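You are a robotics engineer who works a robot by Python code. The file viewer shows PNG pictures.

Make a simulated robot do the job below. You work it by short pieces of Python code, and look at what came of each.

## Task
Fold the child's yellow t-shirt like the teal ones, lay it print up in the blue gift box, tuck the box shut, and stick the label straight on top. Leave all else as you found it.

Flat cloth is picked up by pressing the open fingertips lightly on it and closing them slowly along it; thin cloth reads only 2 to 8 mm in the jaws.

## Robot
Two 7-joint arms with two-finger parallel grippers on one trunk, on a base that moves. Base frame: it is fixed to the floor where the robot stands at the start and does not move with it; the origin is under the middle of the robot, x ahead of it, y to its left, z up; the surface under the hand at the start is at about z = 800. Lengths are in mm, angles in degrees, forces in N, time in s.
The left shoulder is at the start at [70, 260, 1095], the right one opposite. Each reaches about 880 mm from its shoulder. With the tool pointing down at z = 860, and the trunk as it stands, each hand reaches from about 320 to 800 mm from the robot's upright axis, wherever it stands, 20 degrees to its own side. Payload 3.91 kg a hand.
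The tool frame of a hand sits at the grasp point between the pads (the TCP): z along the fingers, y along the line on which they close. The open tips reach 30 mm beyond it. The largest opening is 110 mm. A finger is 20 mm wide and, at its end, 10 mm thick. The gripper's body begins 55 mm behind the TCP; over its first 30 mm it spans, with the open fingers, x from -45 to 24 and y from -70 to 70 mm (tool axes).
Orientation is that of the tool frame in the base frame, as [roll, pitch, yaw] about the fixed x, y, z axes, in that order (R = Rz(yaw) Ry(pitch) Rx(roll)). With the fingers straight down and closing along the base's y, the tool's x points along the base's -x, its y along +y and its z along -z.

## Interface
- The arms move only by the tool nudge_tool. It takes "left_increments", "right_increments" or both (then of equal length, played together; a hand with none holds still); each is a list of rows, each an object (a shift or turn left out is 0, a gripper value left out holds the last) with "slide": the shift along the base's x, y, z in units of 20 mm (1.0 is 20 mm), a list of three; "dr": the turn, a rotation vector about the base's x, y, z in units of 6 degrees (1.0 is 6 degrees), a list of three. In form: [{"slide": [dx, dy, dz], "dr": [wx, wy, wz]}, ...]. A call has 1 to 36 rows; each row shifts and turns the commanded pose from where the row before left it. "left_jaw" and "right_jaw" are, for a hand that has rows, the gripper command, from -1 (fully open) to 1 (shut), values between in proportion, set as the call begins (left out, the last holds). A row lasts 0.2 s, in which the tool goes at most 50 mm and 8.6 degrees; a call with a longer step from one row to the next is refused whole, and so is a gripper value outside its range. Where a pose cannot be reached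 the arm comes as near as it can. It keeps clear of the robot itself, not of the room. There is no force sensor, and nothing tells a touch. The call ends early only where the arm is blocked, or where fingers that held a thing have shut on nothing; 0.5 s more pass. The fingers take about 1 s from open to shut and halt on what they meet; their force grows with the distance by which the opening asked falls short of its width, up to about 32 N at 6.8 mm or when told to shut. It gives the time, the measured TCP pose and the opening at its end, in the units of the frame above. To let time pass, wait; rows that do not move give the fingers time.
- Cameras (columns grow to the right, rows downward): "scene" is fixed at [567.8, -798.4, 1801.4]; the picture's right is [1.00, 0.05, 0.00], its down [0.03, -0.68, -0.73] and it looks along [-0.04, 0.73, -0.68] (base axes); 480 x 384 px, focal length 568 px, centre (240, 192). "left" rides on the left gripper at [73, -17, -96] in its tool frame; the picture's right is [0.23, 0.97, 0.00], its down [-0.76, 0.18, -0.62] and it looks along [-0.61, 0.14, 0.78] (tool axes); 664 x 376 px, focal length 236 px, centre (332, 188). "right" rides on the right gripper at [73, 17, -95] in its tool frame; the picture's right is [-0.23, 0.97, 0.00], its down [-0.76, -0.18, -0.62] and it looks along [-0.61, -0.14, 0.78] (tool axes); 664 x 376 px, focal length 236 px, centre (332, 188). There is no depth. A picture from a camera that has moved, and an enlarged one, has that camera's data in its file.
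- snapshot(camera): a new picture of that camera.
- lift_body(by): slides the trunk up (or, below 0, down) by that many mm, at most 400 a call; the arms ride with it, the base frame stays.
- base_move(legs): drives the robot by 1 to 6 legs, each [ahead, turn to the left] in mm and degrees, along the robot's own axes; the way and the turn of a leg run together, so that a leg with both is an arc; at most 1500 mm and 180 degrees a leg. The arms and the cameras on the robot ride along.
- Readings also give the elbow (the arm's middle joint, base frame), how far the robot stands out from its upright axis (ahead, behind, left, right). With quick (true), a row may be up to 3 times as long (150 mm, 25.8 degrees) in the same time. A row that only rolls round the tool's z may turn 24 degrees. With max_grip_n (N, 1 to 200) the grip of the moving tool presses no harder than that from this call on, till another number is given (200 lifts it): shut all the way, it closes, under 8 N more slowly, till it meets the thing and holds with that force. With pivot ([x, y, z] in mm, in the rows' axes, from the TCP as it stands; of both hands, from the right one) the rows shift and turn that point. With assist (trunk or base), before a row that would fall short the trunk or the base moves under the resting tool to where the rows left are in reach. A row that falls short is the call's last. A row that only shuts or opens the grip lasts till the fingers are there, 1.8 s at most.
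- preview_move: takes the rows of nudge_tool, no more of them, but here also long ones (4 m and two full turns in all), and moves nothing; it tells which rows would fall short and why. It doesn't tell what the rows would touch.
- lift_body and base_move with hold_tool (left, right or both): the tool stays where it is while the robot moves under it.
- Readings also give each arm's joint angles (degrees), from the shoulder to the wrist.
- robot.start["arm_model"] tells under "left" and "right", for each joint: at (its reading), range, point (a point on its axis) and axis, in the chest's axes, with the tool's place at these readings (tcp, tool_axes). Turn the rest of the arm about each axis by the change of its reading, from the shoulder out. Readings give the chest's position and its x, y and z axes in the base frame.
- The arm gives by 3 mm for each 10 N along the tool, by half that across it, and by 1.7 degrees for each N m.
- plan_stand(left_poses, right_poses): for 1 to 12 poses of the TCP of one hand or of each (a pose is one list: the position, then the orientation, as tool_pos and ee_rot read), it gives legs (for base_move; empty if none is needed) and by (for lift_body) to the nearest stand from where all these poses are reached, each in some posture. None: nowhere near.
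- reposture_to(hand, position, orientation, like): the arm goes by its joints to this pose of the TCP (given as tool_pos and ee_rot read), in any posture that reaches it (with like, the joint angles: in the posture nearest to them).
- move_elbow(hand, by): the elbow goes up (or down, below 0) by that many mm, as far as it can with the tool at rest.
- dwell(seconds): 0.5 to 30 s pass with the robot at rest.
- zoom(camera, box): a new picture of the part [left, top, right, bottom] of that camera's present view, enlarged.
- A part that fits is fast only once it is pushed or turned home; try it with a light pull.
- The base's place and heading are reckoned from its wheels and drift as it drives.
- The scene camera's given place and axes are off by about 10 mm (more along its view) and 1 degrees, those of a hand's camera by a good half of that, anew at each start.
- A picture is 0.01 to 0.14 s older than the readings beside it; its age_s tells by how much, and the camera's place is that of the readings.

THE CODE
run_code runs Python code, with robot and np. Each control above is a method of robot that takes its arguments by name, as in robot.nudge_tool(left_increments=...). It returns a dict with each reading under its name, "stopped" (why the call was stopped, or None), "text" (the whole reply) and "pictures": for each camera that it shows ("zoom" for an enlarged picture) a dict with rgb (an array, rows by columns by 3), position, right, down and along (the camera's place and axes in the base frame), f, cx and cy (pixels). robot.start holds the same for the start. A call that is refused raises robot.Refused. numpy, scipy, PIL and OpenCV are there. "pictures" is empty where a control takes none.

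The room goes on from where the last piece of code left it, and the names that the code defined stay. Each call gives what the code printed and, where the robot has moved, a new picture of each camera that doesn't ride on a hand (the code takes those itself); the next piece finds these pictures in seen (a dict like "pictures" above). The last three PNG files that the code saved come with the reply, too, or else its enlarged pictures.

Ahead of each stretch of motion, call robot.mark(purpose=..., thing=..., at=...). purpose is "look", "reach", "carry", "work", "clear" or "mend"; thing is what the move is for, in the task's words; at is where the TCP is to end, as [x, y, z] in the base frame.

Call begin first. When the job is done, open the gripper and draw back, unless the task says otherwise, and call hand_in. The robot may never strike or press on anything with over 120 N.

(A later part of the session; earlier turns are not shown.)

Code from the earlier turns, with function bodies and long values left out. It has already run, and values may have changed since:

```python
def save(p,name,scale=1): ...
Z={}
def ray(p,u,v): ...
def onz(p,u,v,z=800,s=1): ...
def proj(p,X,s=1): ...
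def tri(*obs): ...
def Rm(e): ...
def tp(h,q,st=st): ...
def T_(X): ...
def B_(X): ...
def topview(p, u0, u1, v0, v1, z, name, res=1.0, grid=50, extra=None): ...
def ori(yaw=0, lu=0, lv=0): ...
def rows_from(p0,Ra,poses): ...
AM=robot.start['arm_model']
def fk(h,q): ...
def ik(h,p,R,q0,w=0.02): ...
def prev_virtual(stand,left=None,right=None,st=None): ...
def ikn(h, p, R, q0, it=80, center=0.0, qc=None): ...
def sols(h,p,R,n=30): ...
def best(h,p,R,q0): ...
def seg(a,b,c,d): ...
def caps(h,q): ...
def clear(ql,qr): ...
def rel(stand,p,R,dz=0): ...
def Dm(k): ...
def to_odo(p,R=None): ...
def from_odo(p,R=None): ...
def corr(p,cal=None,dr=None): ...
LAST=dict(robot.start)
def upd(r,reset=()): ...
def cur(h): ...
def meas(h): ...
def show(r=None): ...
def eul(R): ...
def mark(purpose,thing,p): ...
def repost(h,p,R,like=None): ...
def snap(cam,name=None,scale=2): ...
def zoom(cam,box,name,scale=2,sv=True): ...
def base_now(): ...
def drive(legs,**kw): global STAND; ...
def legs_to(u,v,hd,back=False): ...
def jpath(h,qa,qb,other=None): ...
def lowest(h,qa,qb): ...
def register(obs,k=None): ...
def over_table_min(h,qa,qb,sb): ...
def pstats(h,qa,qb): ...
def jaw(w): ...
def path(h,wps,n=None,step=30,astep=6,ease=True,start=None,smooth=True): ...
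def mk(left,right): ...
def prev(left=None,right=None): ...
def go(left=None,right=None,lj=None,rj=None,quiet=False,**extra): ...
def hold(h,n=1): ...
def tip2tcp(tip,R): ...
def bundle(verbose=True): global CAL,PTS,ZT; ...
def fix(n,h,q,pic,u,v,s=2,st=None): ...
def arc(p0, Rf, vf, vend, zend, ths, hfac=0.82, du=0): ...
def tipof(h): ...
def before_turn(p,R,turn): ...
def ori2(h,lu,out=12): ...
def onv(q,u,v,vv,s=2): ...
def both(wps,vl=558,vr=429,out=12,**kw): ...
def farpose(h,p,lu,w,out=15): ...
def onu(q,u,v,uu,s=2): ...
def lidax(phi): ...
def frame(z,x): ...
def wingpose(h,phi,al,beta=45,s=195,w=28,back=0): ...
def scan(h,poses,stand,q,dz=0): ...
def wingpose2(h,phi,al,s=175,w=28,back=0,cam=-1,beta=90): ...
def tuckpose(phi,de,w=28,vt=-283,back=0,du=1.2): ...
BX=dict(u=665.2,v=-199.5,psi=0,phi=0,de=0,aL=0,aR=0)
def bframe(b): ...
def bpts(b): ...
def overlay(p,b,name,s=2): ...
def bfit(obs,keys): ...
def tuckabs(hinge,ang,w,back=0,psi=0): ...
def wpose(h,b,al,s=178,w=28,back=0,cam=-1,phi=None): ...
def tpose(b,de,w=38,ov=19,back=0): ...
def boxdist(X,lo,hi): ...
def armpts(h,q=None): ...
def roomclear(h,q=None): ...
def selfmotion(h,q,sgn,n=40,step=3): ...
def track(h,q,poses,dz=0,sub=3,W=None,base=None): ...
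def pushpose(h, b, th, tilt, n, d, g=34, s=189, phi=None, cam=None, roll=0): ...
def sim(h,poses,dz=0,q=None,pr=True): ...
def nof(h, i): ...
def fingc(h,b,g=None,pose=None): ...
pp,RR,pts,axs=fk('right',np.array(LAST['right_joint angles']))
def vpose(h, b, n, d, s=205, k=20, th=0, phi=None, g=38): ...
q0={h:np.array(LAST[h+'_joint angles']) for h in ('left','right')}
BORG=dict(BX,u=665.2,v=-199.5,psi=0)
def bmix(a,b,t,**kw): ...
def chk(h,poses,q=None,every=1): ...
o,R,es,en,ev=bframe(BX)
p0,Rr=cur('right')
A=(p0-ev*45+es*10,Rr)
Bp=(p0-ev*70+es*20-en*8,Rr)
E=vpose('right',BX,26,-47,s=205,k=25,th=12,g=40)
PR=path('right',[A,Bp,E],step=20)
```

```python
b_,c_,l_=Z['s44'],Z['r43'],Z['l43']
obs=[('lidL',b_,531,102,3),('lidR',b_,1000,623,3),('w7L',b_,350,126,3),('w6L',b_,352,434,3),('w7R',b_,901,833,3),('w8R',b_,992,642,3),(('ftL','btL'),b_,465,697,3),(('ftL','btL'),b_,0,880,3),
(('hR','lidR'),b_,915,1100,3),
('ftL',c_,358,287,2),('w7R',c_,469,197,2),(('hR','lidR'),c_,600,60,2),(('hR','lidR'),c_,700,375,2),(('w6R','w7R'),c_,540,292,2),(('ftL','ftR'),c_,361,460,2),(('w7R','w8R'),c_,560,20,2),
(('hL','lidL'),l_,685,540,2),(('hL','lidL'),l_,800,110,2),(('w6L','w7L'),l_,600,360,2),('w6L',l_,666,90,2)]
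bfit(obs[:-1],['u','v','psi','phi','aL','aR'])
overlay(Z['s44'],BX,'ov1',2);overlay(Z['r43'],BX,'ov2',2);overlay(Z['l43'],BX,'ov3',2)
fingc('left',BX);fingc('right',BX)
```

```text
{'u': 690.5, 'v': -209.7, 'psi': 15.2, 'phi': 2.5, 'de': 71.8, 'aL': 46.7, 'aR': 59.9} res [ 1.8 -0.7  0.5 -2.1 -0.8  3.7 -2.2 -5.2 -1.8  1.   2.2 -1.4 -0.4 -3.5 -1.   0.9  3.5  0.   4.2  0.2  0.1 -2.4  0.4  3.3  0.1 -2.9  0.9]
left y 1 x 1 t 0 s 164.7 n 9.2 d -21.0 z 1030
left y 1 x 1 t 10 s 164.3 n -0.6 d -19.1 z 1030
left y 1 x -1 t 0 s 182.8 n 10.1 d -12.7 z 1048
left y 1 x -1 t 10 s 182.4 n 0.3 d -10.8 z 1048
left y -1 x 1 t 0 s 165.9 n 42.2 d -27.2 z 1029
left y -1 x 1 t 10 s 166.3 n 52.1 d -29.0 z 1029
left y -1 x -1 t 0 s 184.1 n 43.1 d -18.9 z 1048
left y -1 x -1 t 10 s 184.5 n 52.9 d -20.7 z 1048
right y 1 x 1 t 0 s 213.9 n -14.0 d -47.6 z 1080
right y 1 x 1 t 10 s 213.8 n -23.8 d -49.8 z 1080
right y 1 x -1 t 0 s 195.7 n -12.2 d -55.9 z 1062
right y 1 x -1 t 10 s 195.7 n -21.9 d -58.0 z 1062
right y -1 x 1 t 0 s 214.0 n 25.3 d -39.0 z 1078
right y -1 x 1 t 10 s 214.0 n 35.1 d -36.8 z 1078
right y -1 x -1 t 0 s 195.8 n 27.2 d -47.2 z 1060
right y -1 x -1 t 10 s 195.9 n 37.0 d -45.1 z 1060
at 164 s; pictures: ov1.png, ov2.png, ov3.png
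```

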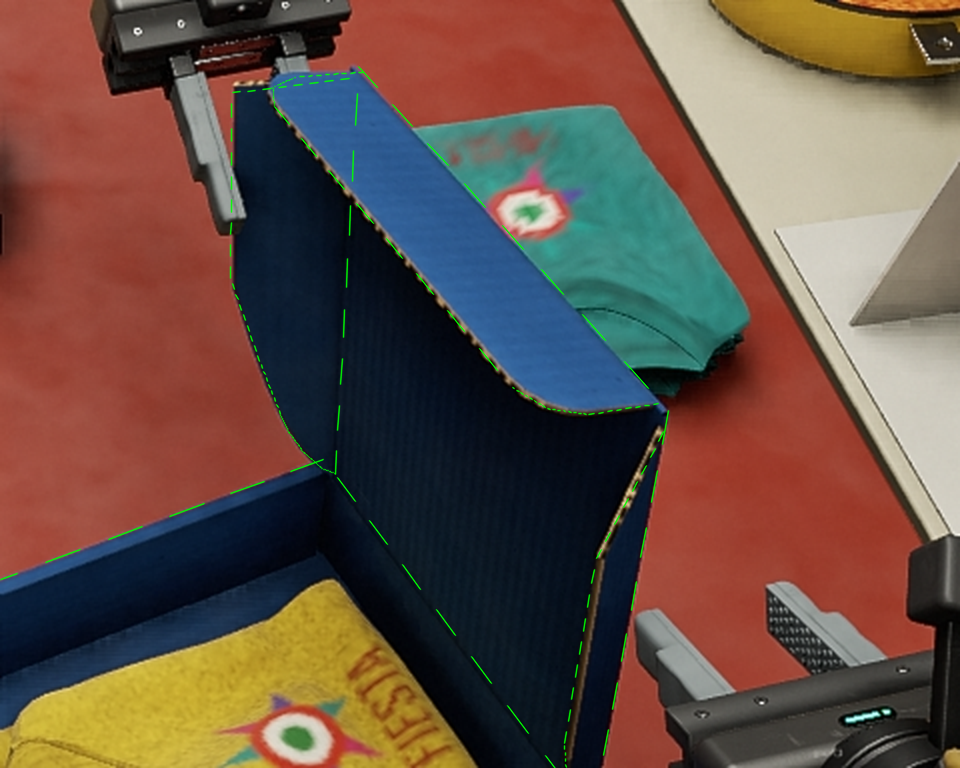

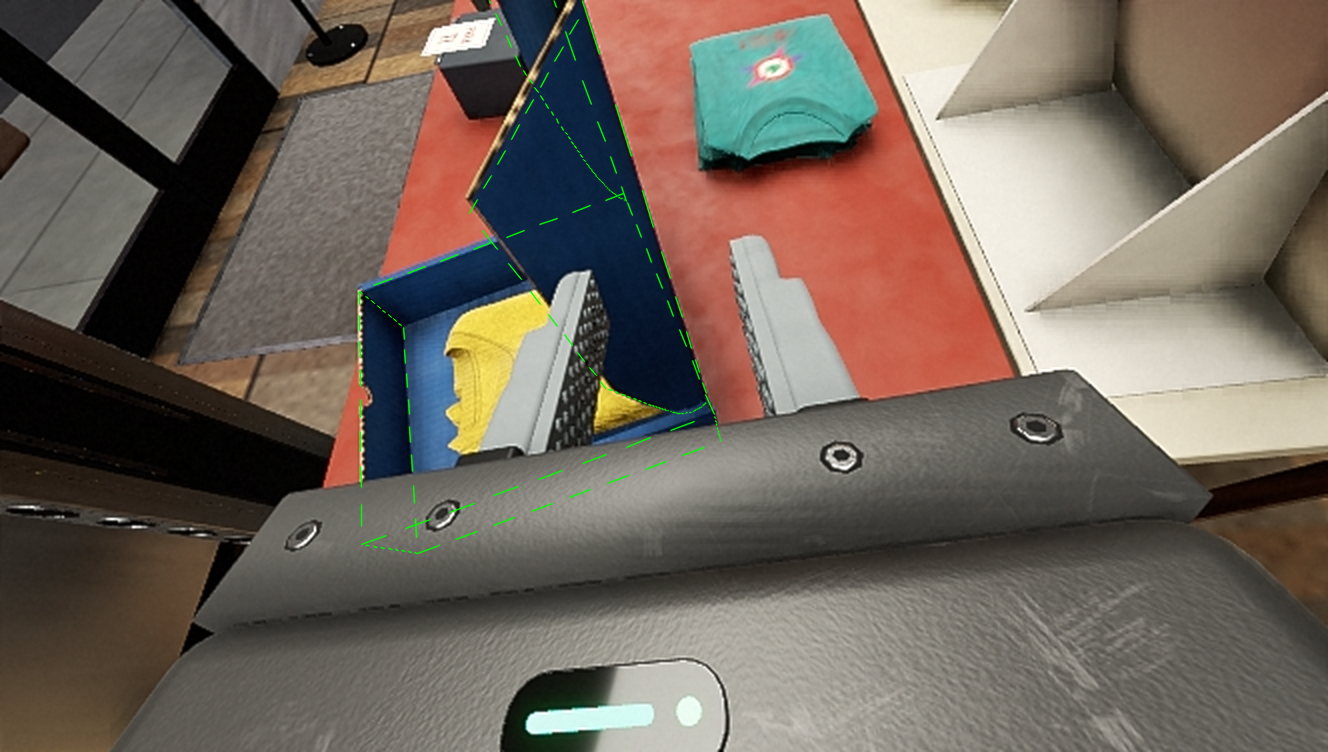

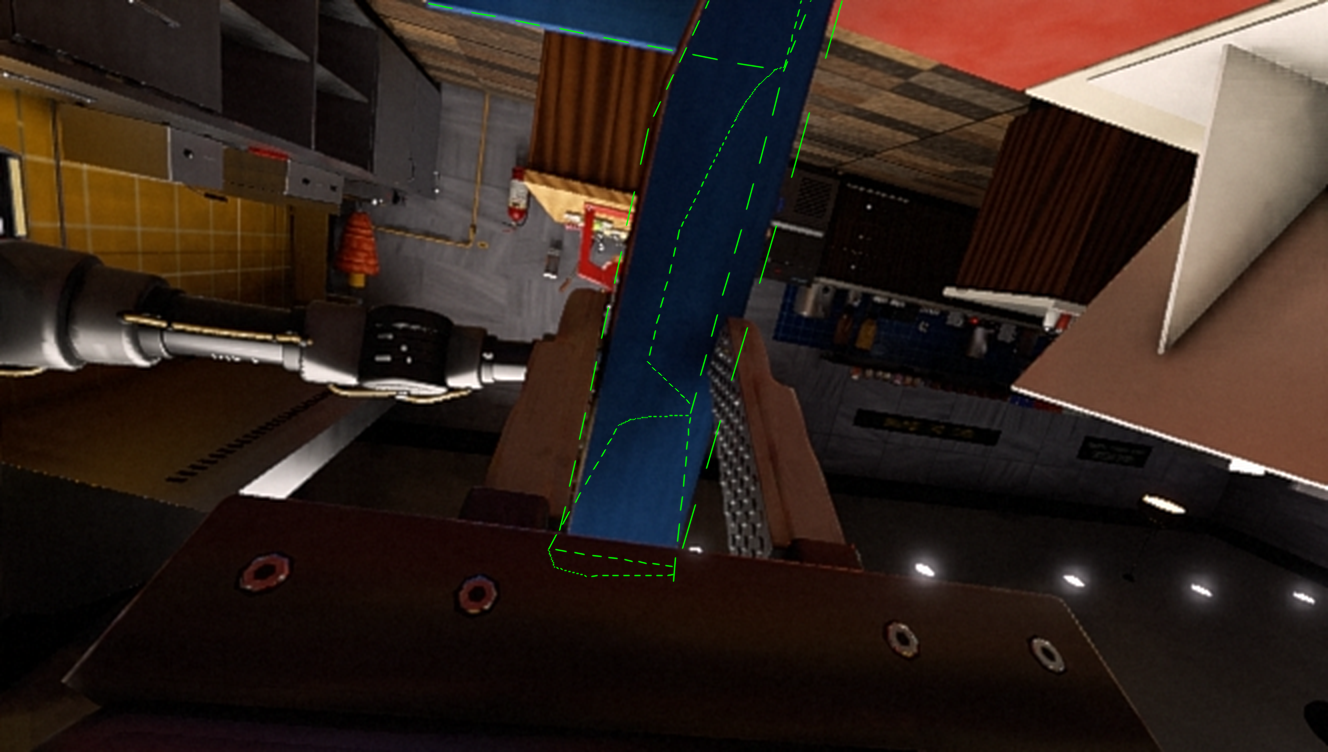

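```python
W=[vpose('right',BX,n,d-4.2,s=205,k=25,th=t,g=46) for n,d,t in ((30,-26,12),(35,-8,11),(36,6,10),(34,22,8),(31,33,7))]
PR=path('right',W,n=7)
chk('right',PR,q=np.array(LAST['right_joint angles']),every=2);ok=prev(None,PR)
if ok:
    mark('work','box lid right wing',W[-1][0])
    r=go(None,PR,None,46)
    zoom('scene',[280,135,420,310],'s45',3); snap('right','r45',2); snap('left','l45',2)
```

```text
r 0 [715, -386, 1082] [96, 21, -117, 32, 5, 82, -93] err 0 {'table': 269, 'disp': 614}
r 2 [705, -367, 1082] [97, 23, -118, 39, 5, 77, -93] err 0 {'table': 265, 'disp': 594}
r 4 [700, -343, 1082] [98, 21, -118, 40, 6, 77, -93] err 0 {'table': 262, 'disp': 572}
r 6 [700, -324, 1082] [97, 18, -118, 37, 5, 79, -93] err 0 {'table': 261, 'disp': 556}
preview: every row is in reach
left at [ 621.7  -61.7 1051.5] err [-0.2  1.5  1.1] ang 0.4 gap 34.4 q [87, 40, -80, 80, -43, 38, 63]
right at [ 700.2 -325.6 1082.9] err [ 0.3 -1.4  0.4] ang 0.3 gap 46.7 q [97, 18, -118, 38, 6, 78, -92]
base [ -19.6 -199.6] -0.1 chest z 1163.5 t 166.0
at 166 s; pictures: scene, s45.png, r45.png, l45.png
```

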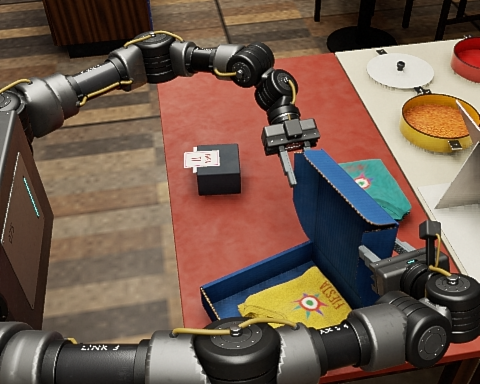

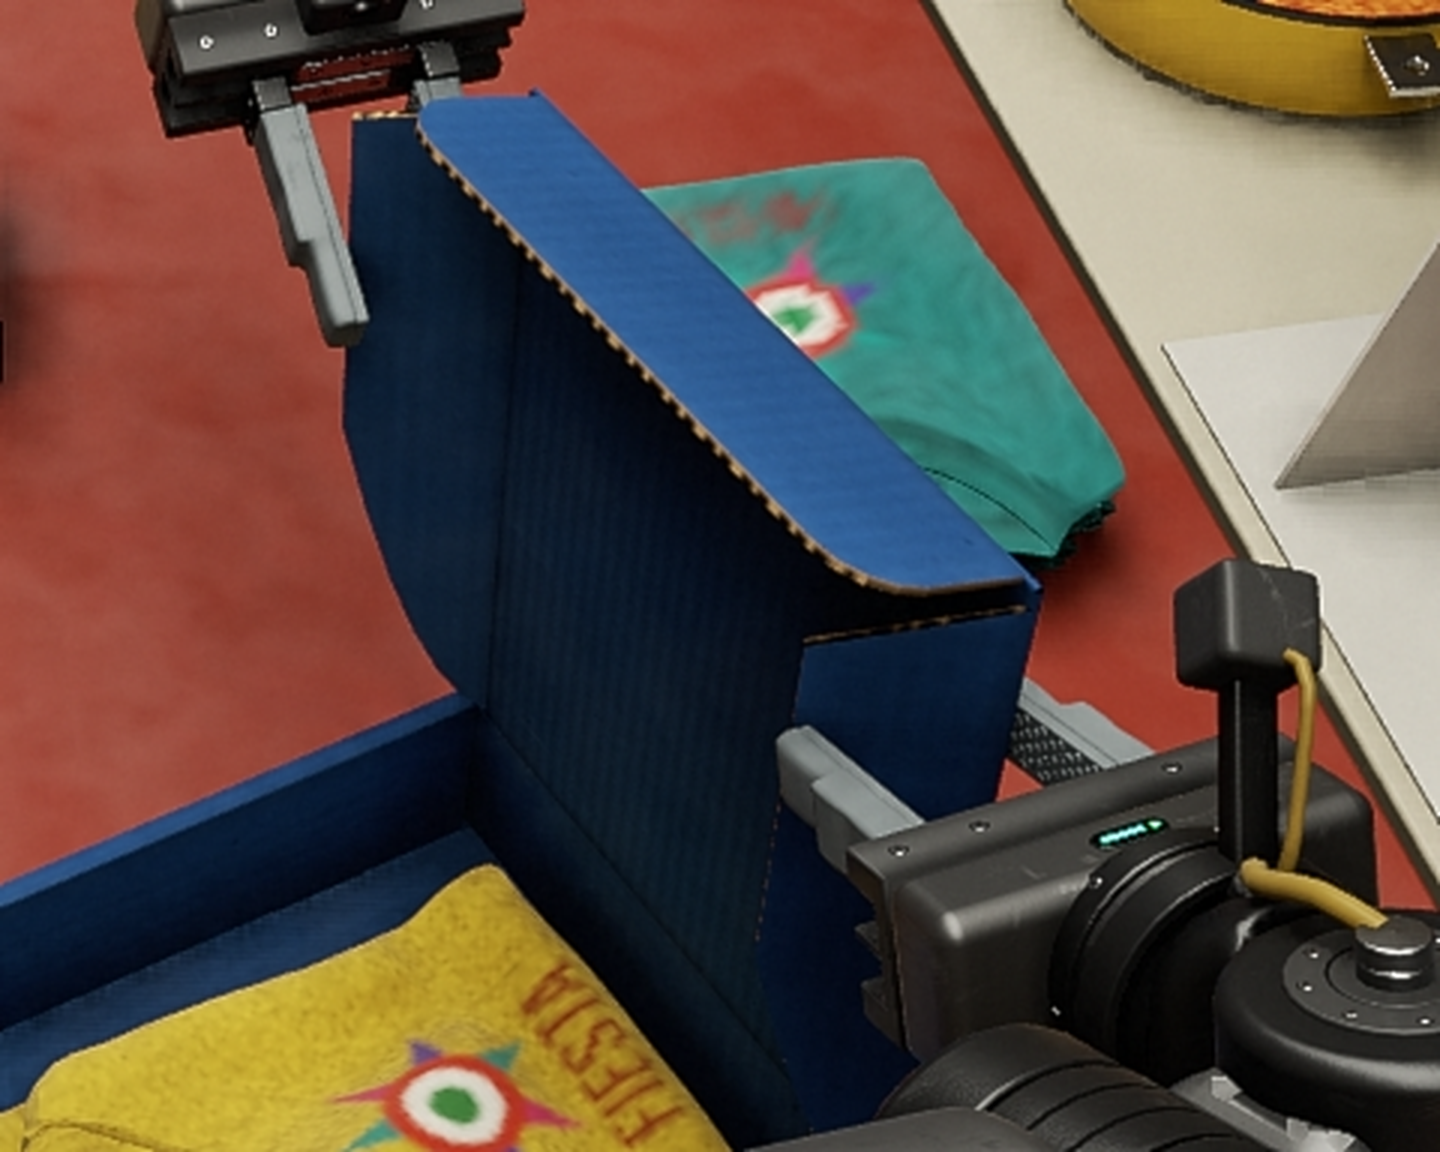

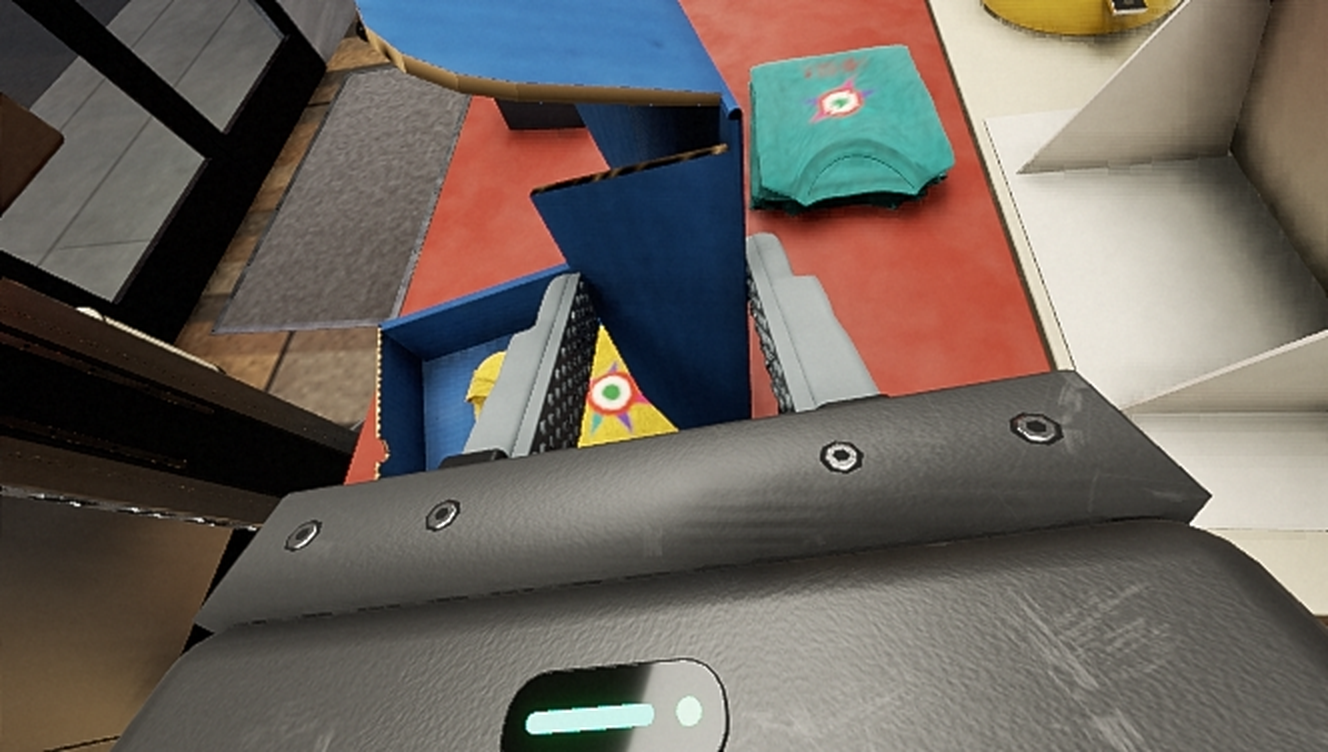

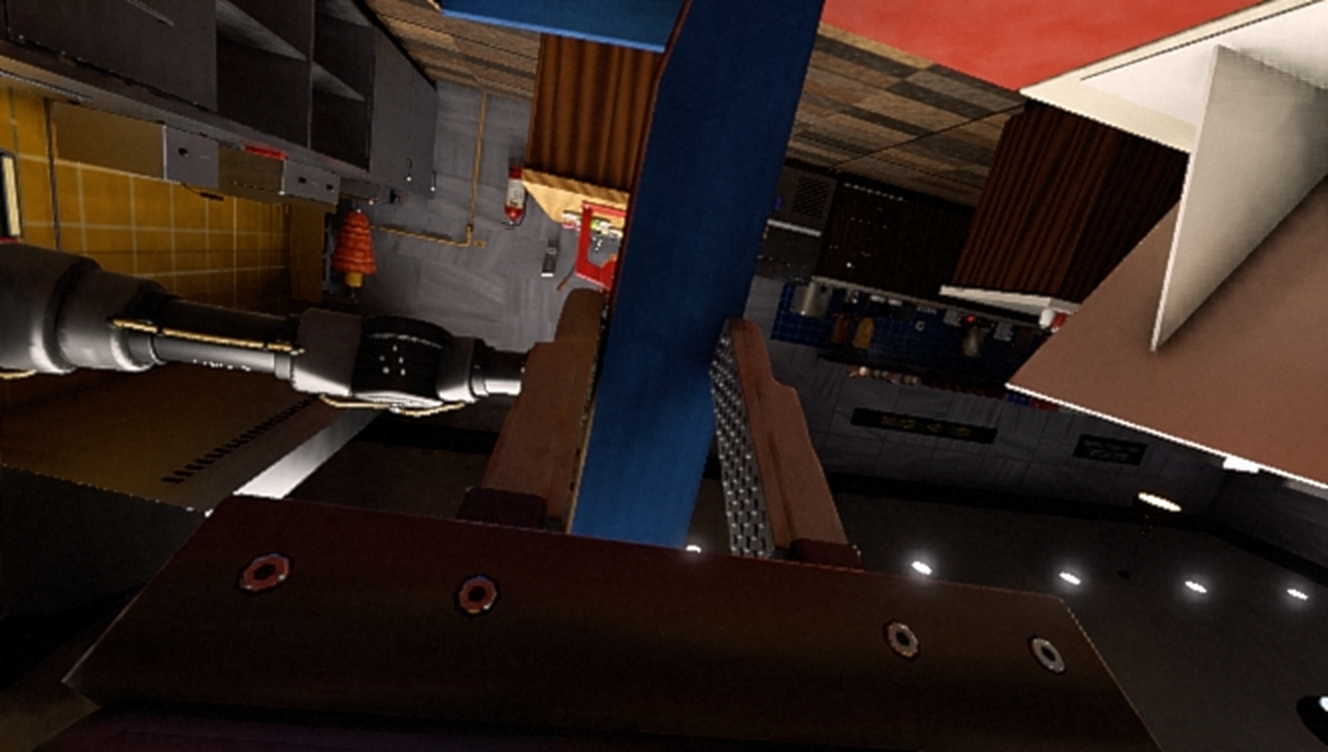

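```python
b_,c_,l_=Z['s45'],Z['r45'],Z['l45']
obs=[('lidL',b_,536,91,3),('lidR',b_,1041,590,3),('w7L',b_,353,116,3),('w6L',b_,343,425,3),('w7R',b_,804,641,3),('w8R',b_,1025,609,3),(('ftL','btL'),b_,450,692,3),(('ftL','btL'),b_,0,884,3),
(('hR','lidR'),b_,1003,770,3),
('ftL',c_,378,322,2),('w7R',c_,532,192,2),('w8R',c_,727,150,2),(('hR','lidR'),c_,748,400,2),(('w6R','w7R'),c_,620,355,2),(('ftL','ftR'),c_,378,420,2),('lidR',c_,736,108,2),
(('hL','lidL'),l_,688,540,2),(('hL','lidL'),l_,795,110,2),(('w6L','w7L'),l_,598,360,2)]
BX['aR']=125
bfit(obs,['u','v','psi','phi','aL','aR'])
overlay(Z['s45'],BX,'ov1',2);overlay(Z['r45'],BX,'ov2',2)
fingc('left',BX);fingc('right',BX)
```

```text
{'u': 690.9, 'v': -205.0, 'psi': 17.5, 'phi': 1.1, 'de': 71.8, 'aL': 46.1, 'aR': 128.2} res [ 1.7 -1.1 -1.4 -1.  -1.2  3.5 -1.4 -4.8 -1.4 -1.1  2.1 -0.2 -0.2 -2.4 -2.2  0.8  3.9  0.8  1.9  1.6  2.6 -0.2  0.4  1.3 -0.7  3.1 -1.3 -2.9  0.9]
left y 1 x 1 t 0 s 164.5 n 8.1 d -19.3 z 1030
left y 1 x 1 t 10 s 164.4 n -1.7 d -17.1 z 1030
left y 1 x -1 t 0 s 182.7 n 9.7 d -11.1 z 1048
left y 1 x -1 t 10 s 182.6 n -0.0 d -8.9 z 1048
left y -1 x 1 t 0 s 165.0 n 41.7 d -26.8 z 1030
left y -1 x 1 t 10 s 165.1 n 51.4 d -29.0 z 1030
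left y -1 x -1 t 0 s 183.1 n 43.3 d -18.6 z 1048
left y -1 x -1 t 10 s 183.3 n 53.0 d -20.8 z 1048
right y 1 x 1 t 0 s 214.8 n -4.8 d 21.5 z 1080
right y 1 x 1 t 10 s 215.0 n -14.6 d 19.9 z 1081
right y 1 x -1 t 0 s 196.6 n -3.8 d 13.1 z 1062
right y 1 x -1 t 10 s 196.9 n -13.7 d 11.5 z 1063
right y -1 x 1 t 0 s 213.8 n 41.3 d 28.9 z 1078
right y -1 x 1 t 10 s 213.6 n 51.2 d 30.5 z 1078
right y -1 x -1 t 0 s 195.6 n 42.3 d 20.5 z 1060
right y -1 x -1 t 10 s 195.4 n 52.2 d 22.1 z 1060
at 166 s; pictures: ov1.png, ov2.png
```

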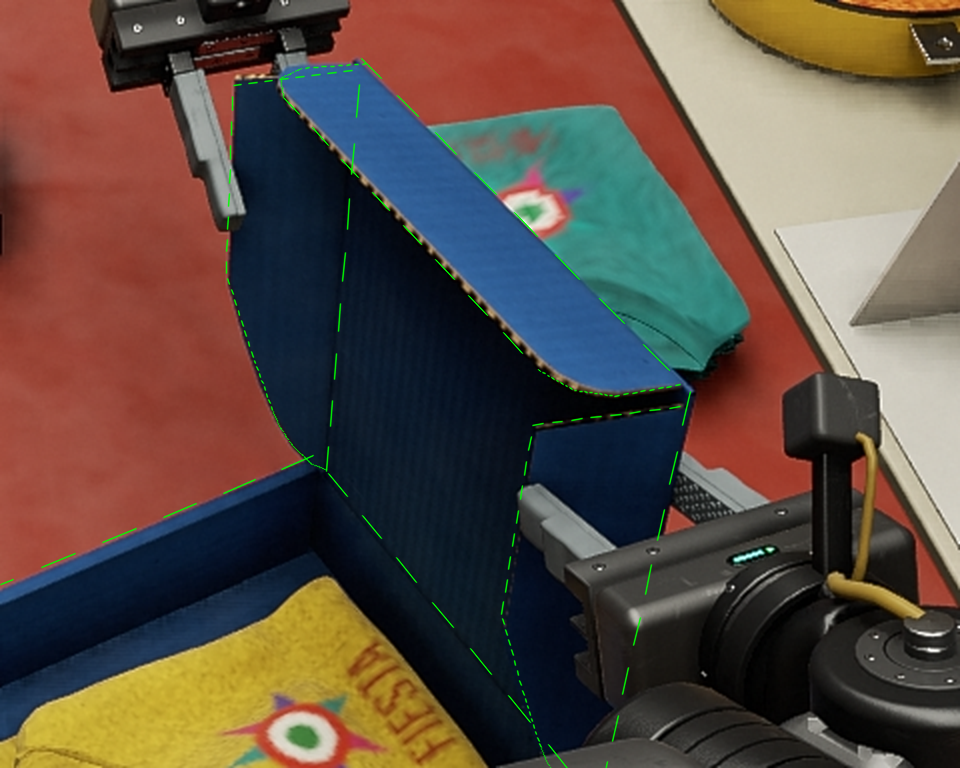

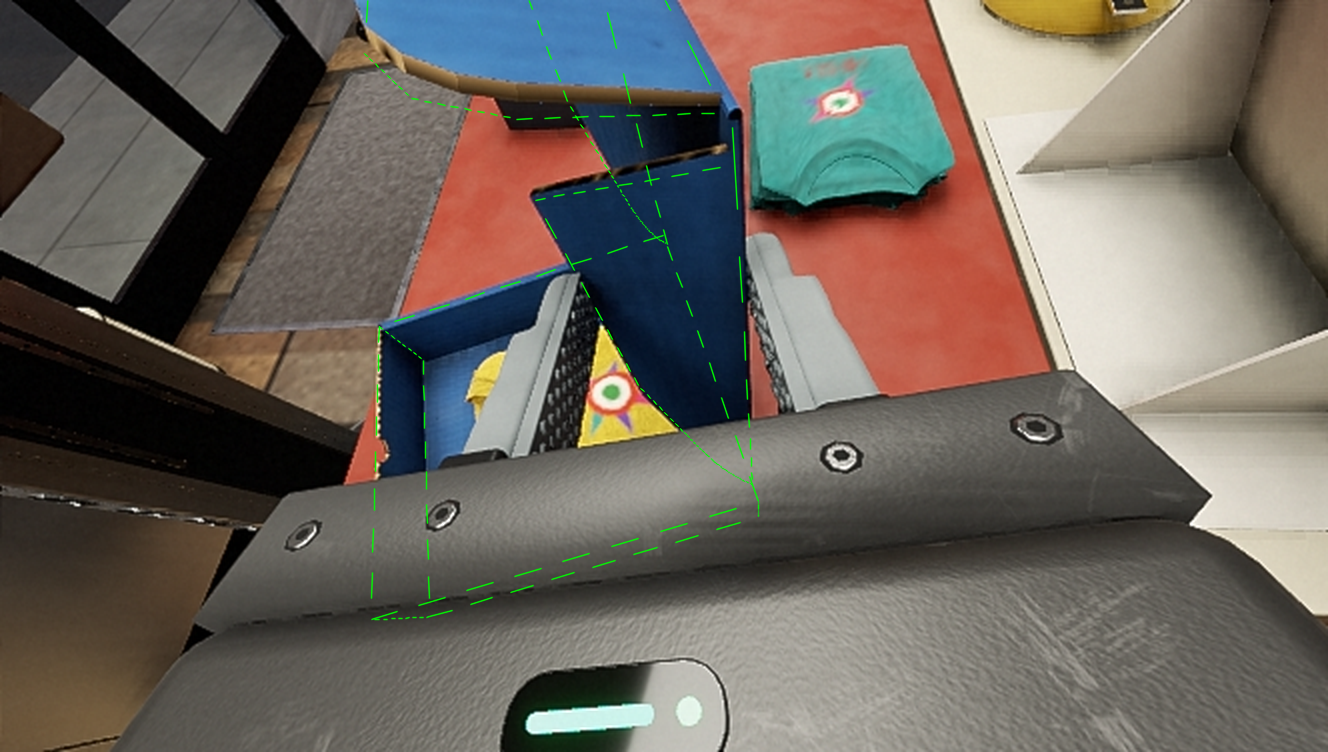

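```python
o,R,es,en,ev=bframe(BX);PL=o+183*es+112*ev
def about_left(psi,phi):
    b=dict(BX,psi=psi,phi=phi);o,R,es,en,ev=bframe(b);d=PL-(o+183*es+112*ev);b['u']+=d[0];b['v']+=d[1];return b
W=[vpose('right',about_left(ps_,f),42,d,s=205,k=25,th=t,g=46) for ps_,f,d,t in ((15,1.5,34,6),(11,2.5,44,3),(6,4,50,1),(0,6,52,0))]
PR=path('right',W,n=9);B2=about_left(0,6);print({k:round(float(v),1) for k,v in B2.items()})
chk('right',PR,q=np.array(LAST['right_joint angles']),every=2);ok=prev(None,PR)
if ok:
    mark('work','box lid right wing',W[-1][0])
    r=go(None,PR)
    zoom('scene',[260,135,400,310],'s46',3); snap('right','r46',2); snap('left','l46',2)
```

```text
{'u': 673.2, 'v': -211.2, 'psi': 0.0, 'phi': 6.0, 'de': 71.8, 'aL': 46.1, 'aR': 128.2}
r 0 [694, -320, 1083] [98, 19, -118, 40, 6, 77, -92] err 0 {'table': 261, 'disp': 551}
r 2 [679, -311, 1082] [100, 22, -119, 49, 6, 71, -92] err 0 {'table': 261, 'disp': 540}
r 4 [660, -304, 1082] [103, 26, -121, 61, 6, 61, -92] err 0 {'table': 261, 'disp': 528}
r 6 [643, -300, 1081] [106, 29, -123, 72, 6, 52, -93] err 0 {'table': 260, 'disp': 520}
r 8 [632, -298, 1080] [108, 31, -124, 79, 5, 45, -93] err 0 {'table': 259, 'disp': 516}
preview: every row is in reach
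time: 167.5
left_tool_pos: [633.8, 68.8, 1051.3]
left_ee_rot: [179.4, 65.0, 106.4]
left_finger_gap: 33.6
left_joint angles: [86.7, 39.3, -80.2, 79.4, -43.2, 37.8, 62.5]
left_elbow: [310.0, 343.0, 1151.0]
right_tool_pos: [713.3, -157.6, 1081.4]
right_ee_rot: [170.1, -64.5, 115.8]
right_finger_gap: 46.7
right_joint angles: [105.0, 27.6, -122.7, 67.9, 6.0, 55.4, -92.3]
right_elbow: [527.0, -519.0, 1237.0]
right joints allow a turn about the tool's z of: [330.0, -100.0]
trunk travel left (down, up): [-674.0, 266.0]
robot x, y, heading: [36.9, -201.4, 12.3]
stands out: [730.0, 280.0, 550.0, 500.0]
chest position: [38.8, -203.8, 1163.5]
chest axes: [[0.9769, 0.2136, -0.0001], [-0.2136, 0.9769, 0.0002], [0.0002, -0.0002, 1.0]]
stopped in row 7 (left hand): the held thing left the tool; the commanded pose is now the measured one
STOPPED stopped in row 7 (left hand): the held thing left the tool; the commanded pose is now the measured one
left at [ 621.4  -63.9 1051.3] err [-0.5 -0.6  0.9] ang 0.3 gap 33.6 q [87, 39, -80, 79, -43, 38, 62]
right at [ 650.4 -302.1 1081.4] err [0. 0. 0.] ang 0.0 gap 46.7 q [105, 28, -123, 68, 6, 55, -92]
base [ -19.6 -199.6] -0.1 chest z 1163.5 t 167.5
at 168 s; pictures: scene, s46.png, r46.png, l46.png
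```

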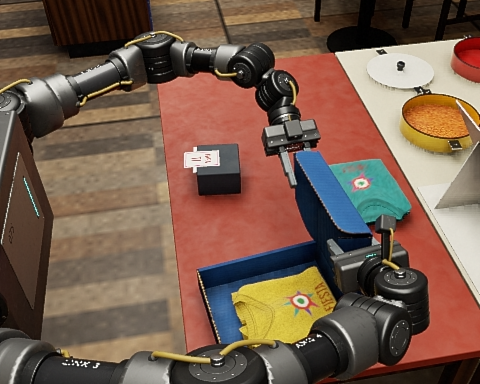

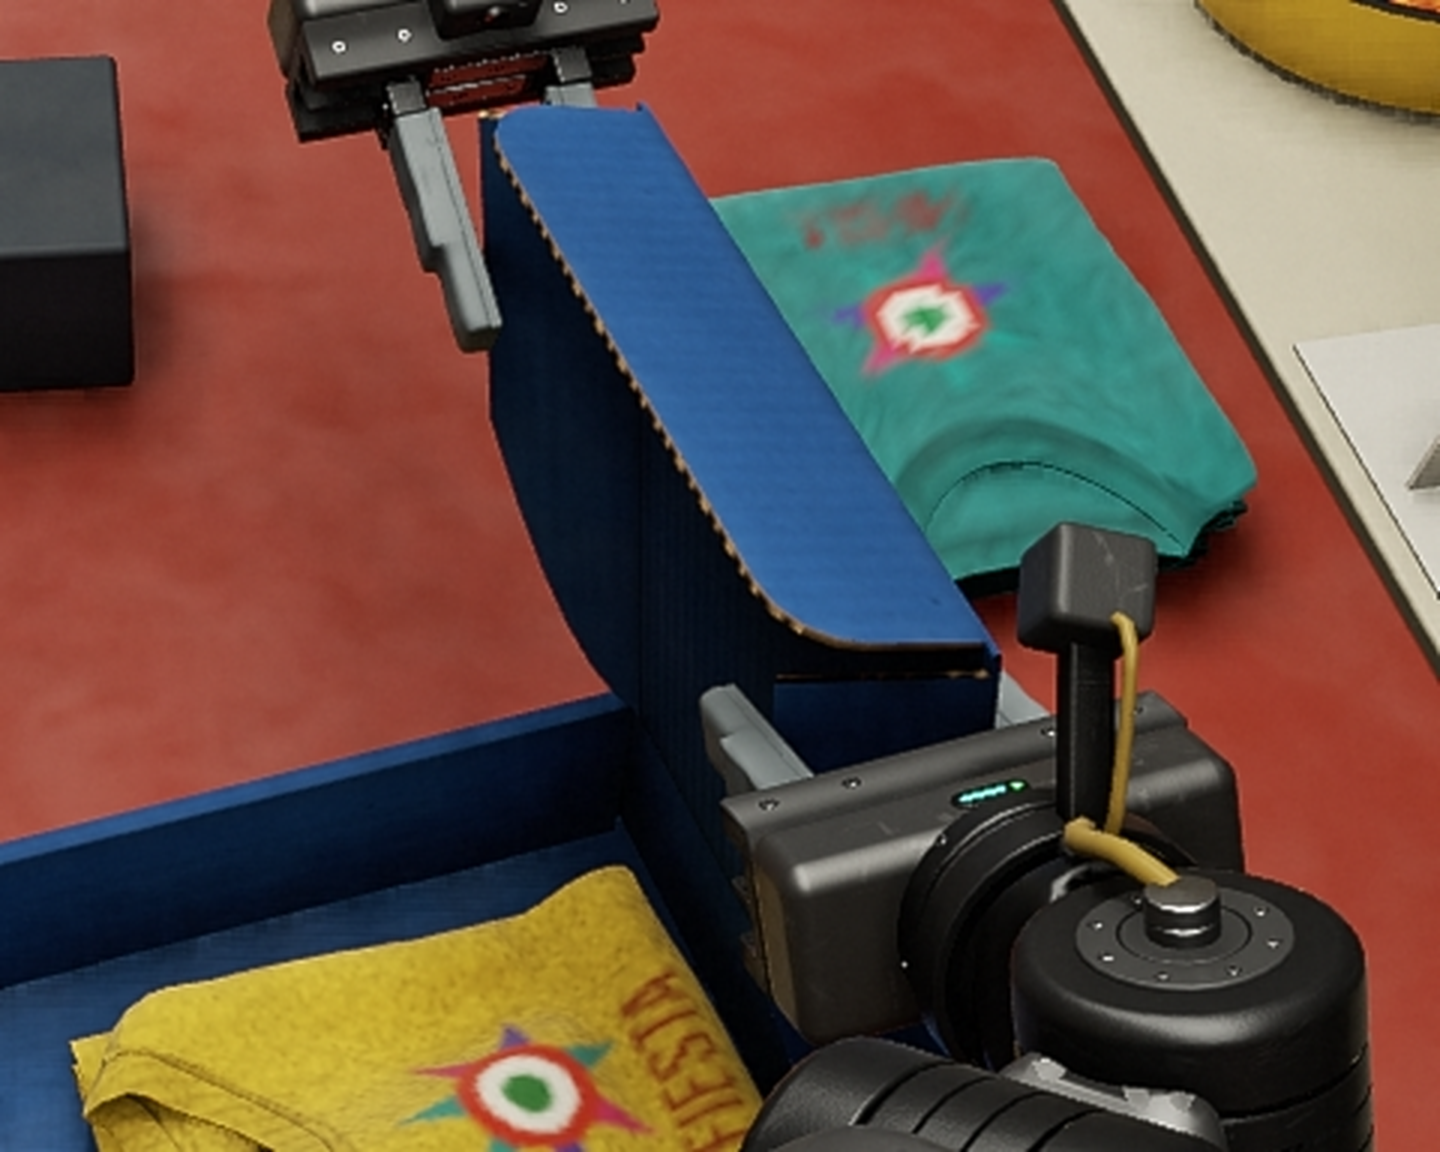

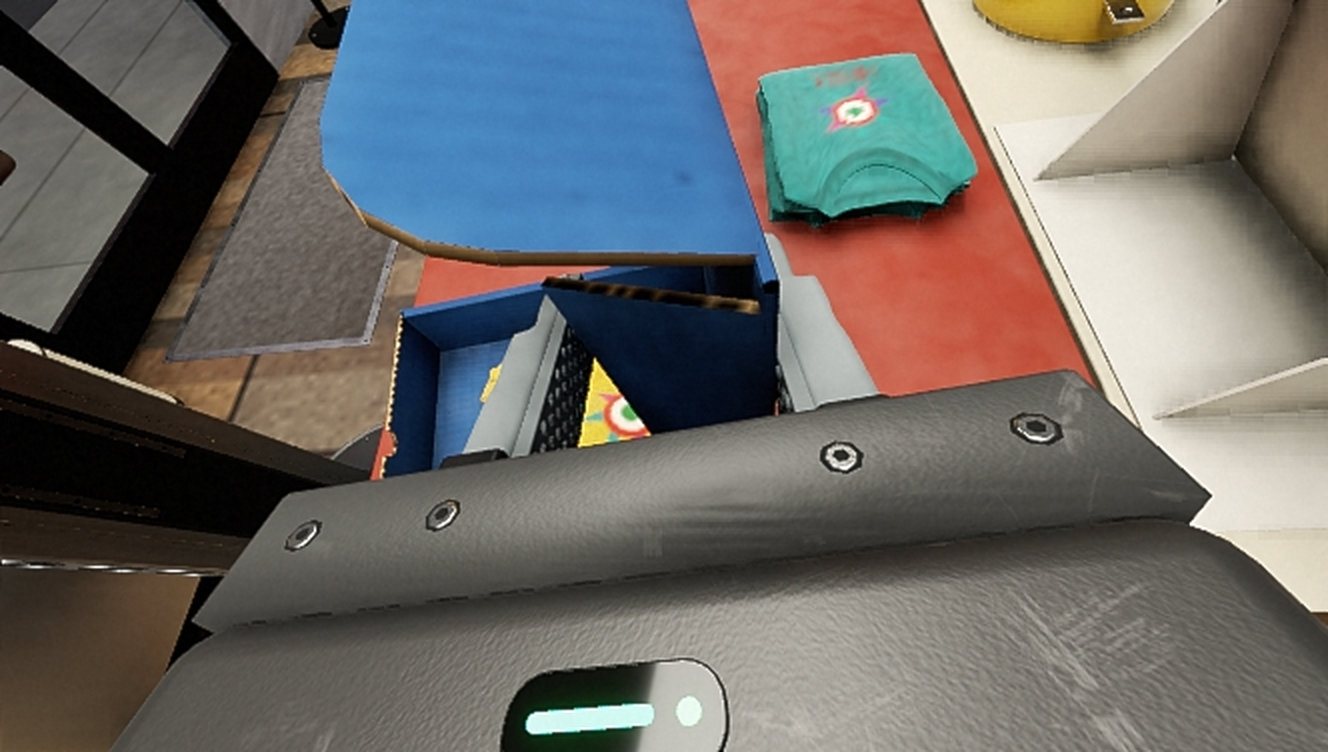

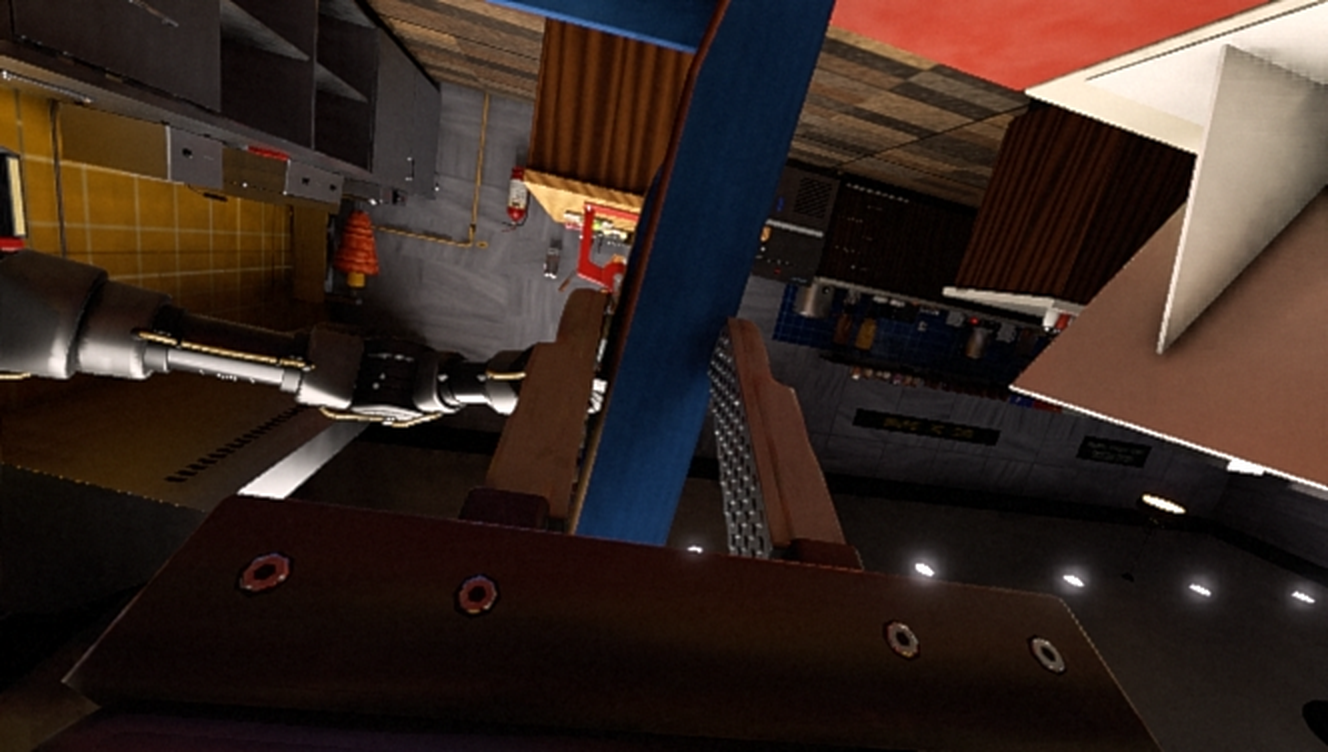

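```python
upd(r,('left','right'))
b_,c_,l_=Z['s46'],Z['r46'],Z['l46']
obs=[('lidL',b_,641,104,3),('lidR',b_,999,657,3),('w7L',b_,480,115,3),('w6L',b_,491,420,3),('w7R',b_,776,680,3),('w8R',b_,988,675,3),(('ftL','btL'),b_,605,693,3),(('ftL','btL'),b_,0,846,3),
('ftL',c_,400,311,2),('w7R',c_,543,281,2),('w8R',c_,757,306,2),(('hR','lidR'),c_,776,400,2),(('w6R','w7R'),c_,640,420,2),(('ftL','ftR'),c_,388,420,2),('lidR',c_,772,282,2),
(('hL','lidL'),l_,667,540,2),(('hL','lidL'),l_,800,110,2),(('w6L','w7L'),l_,620,340,2)]
BX['psi']=5
bfit(obs,['u','v','psi','phi','aL','aR'])
overlay(Z['s46'],BX,'ov1',2);overlay(Z['r46'],BX,'ov2',2);overlay(Z['l46'],BX,'ov3',2)
fingc('left',BX);fingc('right',BX)
o,R,es,en,ev=bframe(BX);print('right tool y in lid frame',meas('right')[1][:,1]@np.c_[es,en,ev])
```

```text
{'u': 677.5, 'v': -212.9, 'psi': 7.0, 'phi': 4.3, 'de': 71.8, 'aL': 44.2, 'aR': 129.4} res [ 1.9 -0.5 -1.  -0.9 -1.7  2.4 -2.2 -6.4 -0.9 -1.1  1.6  0.  -0.3 -2.9  0.8  2.3  1.1  2.1  1.8  3.8 -1.5  0.5  0.7 -0.6  2.4 -0.8 -1.9  1.4]
left y 1 x 1 t 0 s 165.3 n 9.4 d -19.1 z 1030
left y 1 x 1 t 10 s 164.6 n -0.6 d -18.6 z 1030
left y 1 x -1 t 0 s 183.4 n 8.5 d -10.6 z 1048
left y 1 x -1 t 10 s 182.7 n -1.5 d -10.2 z 1048
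left y -1 x 1 t 0 s 167.7 n 42.9 d -20.5 z 1029
left y -1 x 1 t 10 s 168.4 n 52.8 d -20.9 z 1029
left y -1 x -1 t 0 s 185.8 n 41.9 d -12.0 z 1048
left y -1 x -1 t 10 s 186.5 n 51.9 d -12.5 z 1048
right y 1 x 1 t 0 s 214.3 n -3.2 d 57.1 z 1079
right y 1 x 1 t 10 s 214.3 n -13.2 d 56.7 z 1080
right y 1 x -1 t 0 s 196.2 n -2.8 d 48.5 z 1061
right y 1 x -1 t 10 s 196.2 n -12.8 d 48.1 z 1062
right y -1 x 1 t 0 s 214.3 n 43.4 d 59.1 z 1076
right y -1 x 1 t 10 s 214.3 n 53.4 d 59.6 z 1075
right y -1 x -1 t 0 s 196.3 n 43.8 d 50.6 z 1058
right y -1 x -1 t 10 s 196.3 n 53.8 d 51.0 z 1057
right tool y in lid frame [-0. -1. -0.]
at 168 s; pictures: ov1.png, ov2.png, ov3.png
```

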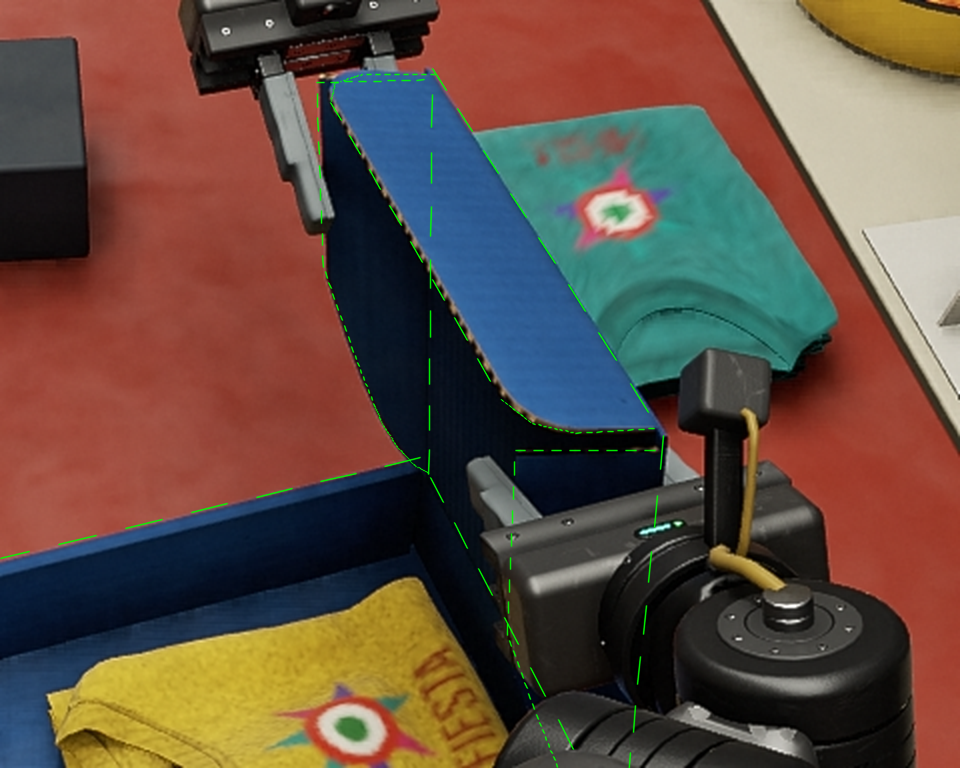

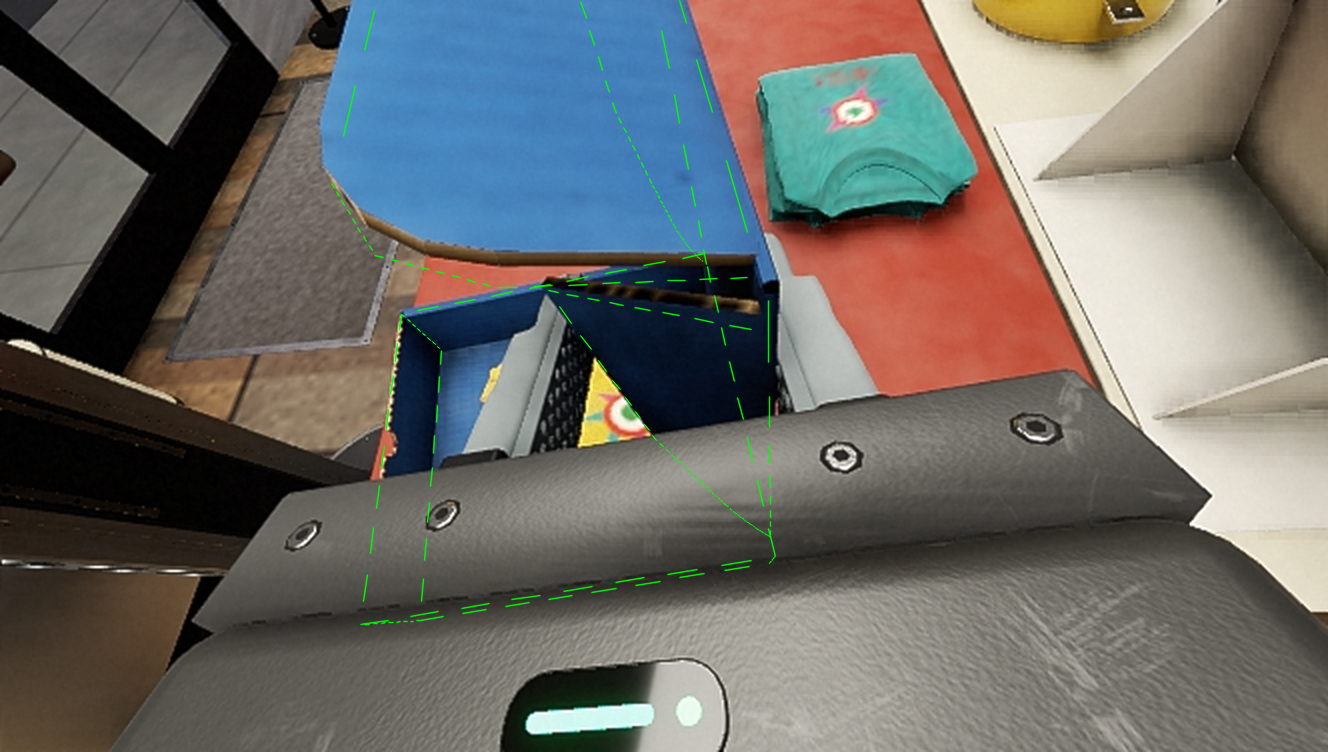

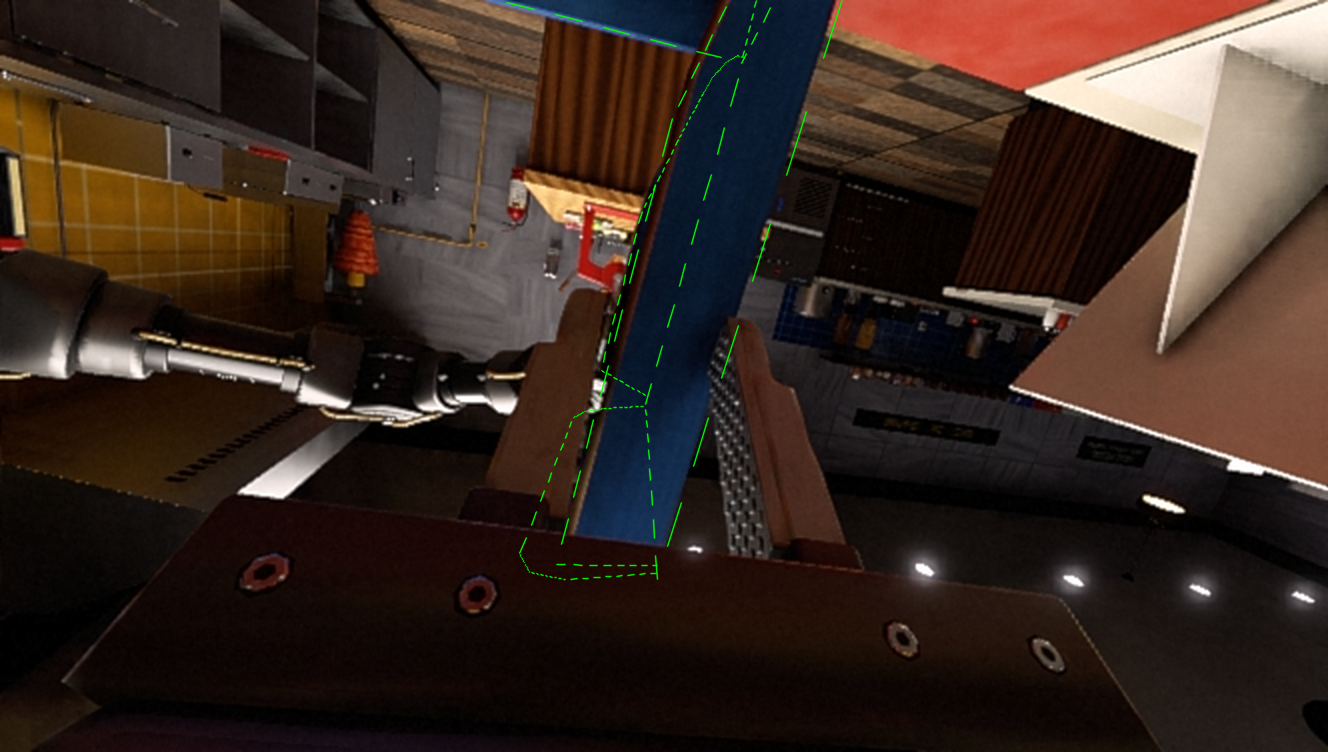

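```python
W=[vpose('left',BX,n,d,s=s_,k=25,th=t,g=46) for n,d,t,s_ in ((48,-36,0,186),(44,-51,-2,194),(30,-54,-4,201),(22,-46,-6,205),(24,-37,-6,205),(32,-25,-6,205),(36,-10,-6,205),(37,6,-5,205),(41,24,-3,205),(42,52,0,205))]
PLs=path('left',W,n=16)
o,R,es,en,ev=bframe(BX)
for p,Rq in PLs:
    c=[p+Rq@[-10,sy*23,30]-o for sy in (-1,1)]
    print(np.round(p),[('n %.0f d %.0f'%(x@en,112-x@ev)) for x in c])
chk('left',PLs,q=np.array(LAST['left_joint angles']),every=4);ok=prev(PLs,None)
```

```text
[ 619.  -57. 1055.] ['n 49 d -19', 'n 3 d -18']
[ 617.  -50. 1059.] ['n 49 d -26', 'n 3 d -26']
[ 617.  -41. 1063.] ['n 48 d -35', 'n 2 d -34']
[ 618.  -31. 1068.] ['n 45 d -45', 'n -1 d -44']
[ 625.  -27. 1074.] ['n 39 d -49', 'n -7 d -47']
[ 636.  -26. 1080.] ['n 28 d -49', 'n -18 d -45']
[ 643.  -35. 1083.] ['n 23 d -40', 'n -23 d -35']
[ 640.  -47. 1082.] ['n 27 d -28', 'n -19 d -23']
[ 635.  -58. 1082.] ['n 34 d -18', 'n -12 d -13']
[ 633.  -71. 1082.] ['n 36 d -6', 'n -9 d -1']
[ 634.  -82. 1082.] ['n 37 d 6', 'n -9 d 11']
[ 633.  -94. 1082.] ['n 39 d 18', 'n -7 d 21']
[ 631. -104. 1081.] ['n 41 d 29', 'n -5 d 31']
[ 631. -114. 1081.] ['n 42 d 39', 'n -4 d 40']
[ 631. -123. 1081.] ['n 42 d 48', 'n -4 d 49']
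[ 632. -131. 1081.] ['n 42 d 56', 'n -4 d 56']
l 0 [619, -57, 1055] [87, 41, -80, 81, -43, 36, 63] err 0 {'table': 201, 'disp': 158}
l 4 [625, -27, 1074] [90, 42, -81, 78, -45, 41, 58] err 0 {'table': 221, 'disp': 167}
l 8 [635, -58, 1082] [92, 37, -83, 73, -46, 44, 57] err 0 {'table': 229, 'disp': 191}
l 12 [631, -104, 1081] [89, 34, -79, 78, -43, 34, 63] err 0 {'table': 228, 'disp': 209}
l 15 [632, -131, 1081] [88, 33, -78, 81, -41, 28, 67] err 0 {'table': 227, 'disp': 218}
preview: every row is in reach
at 168 s; pictures: scene
```

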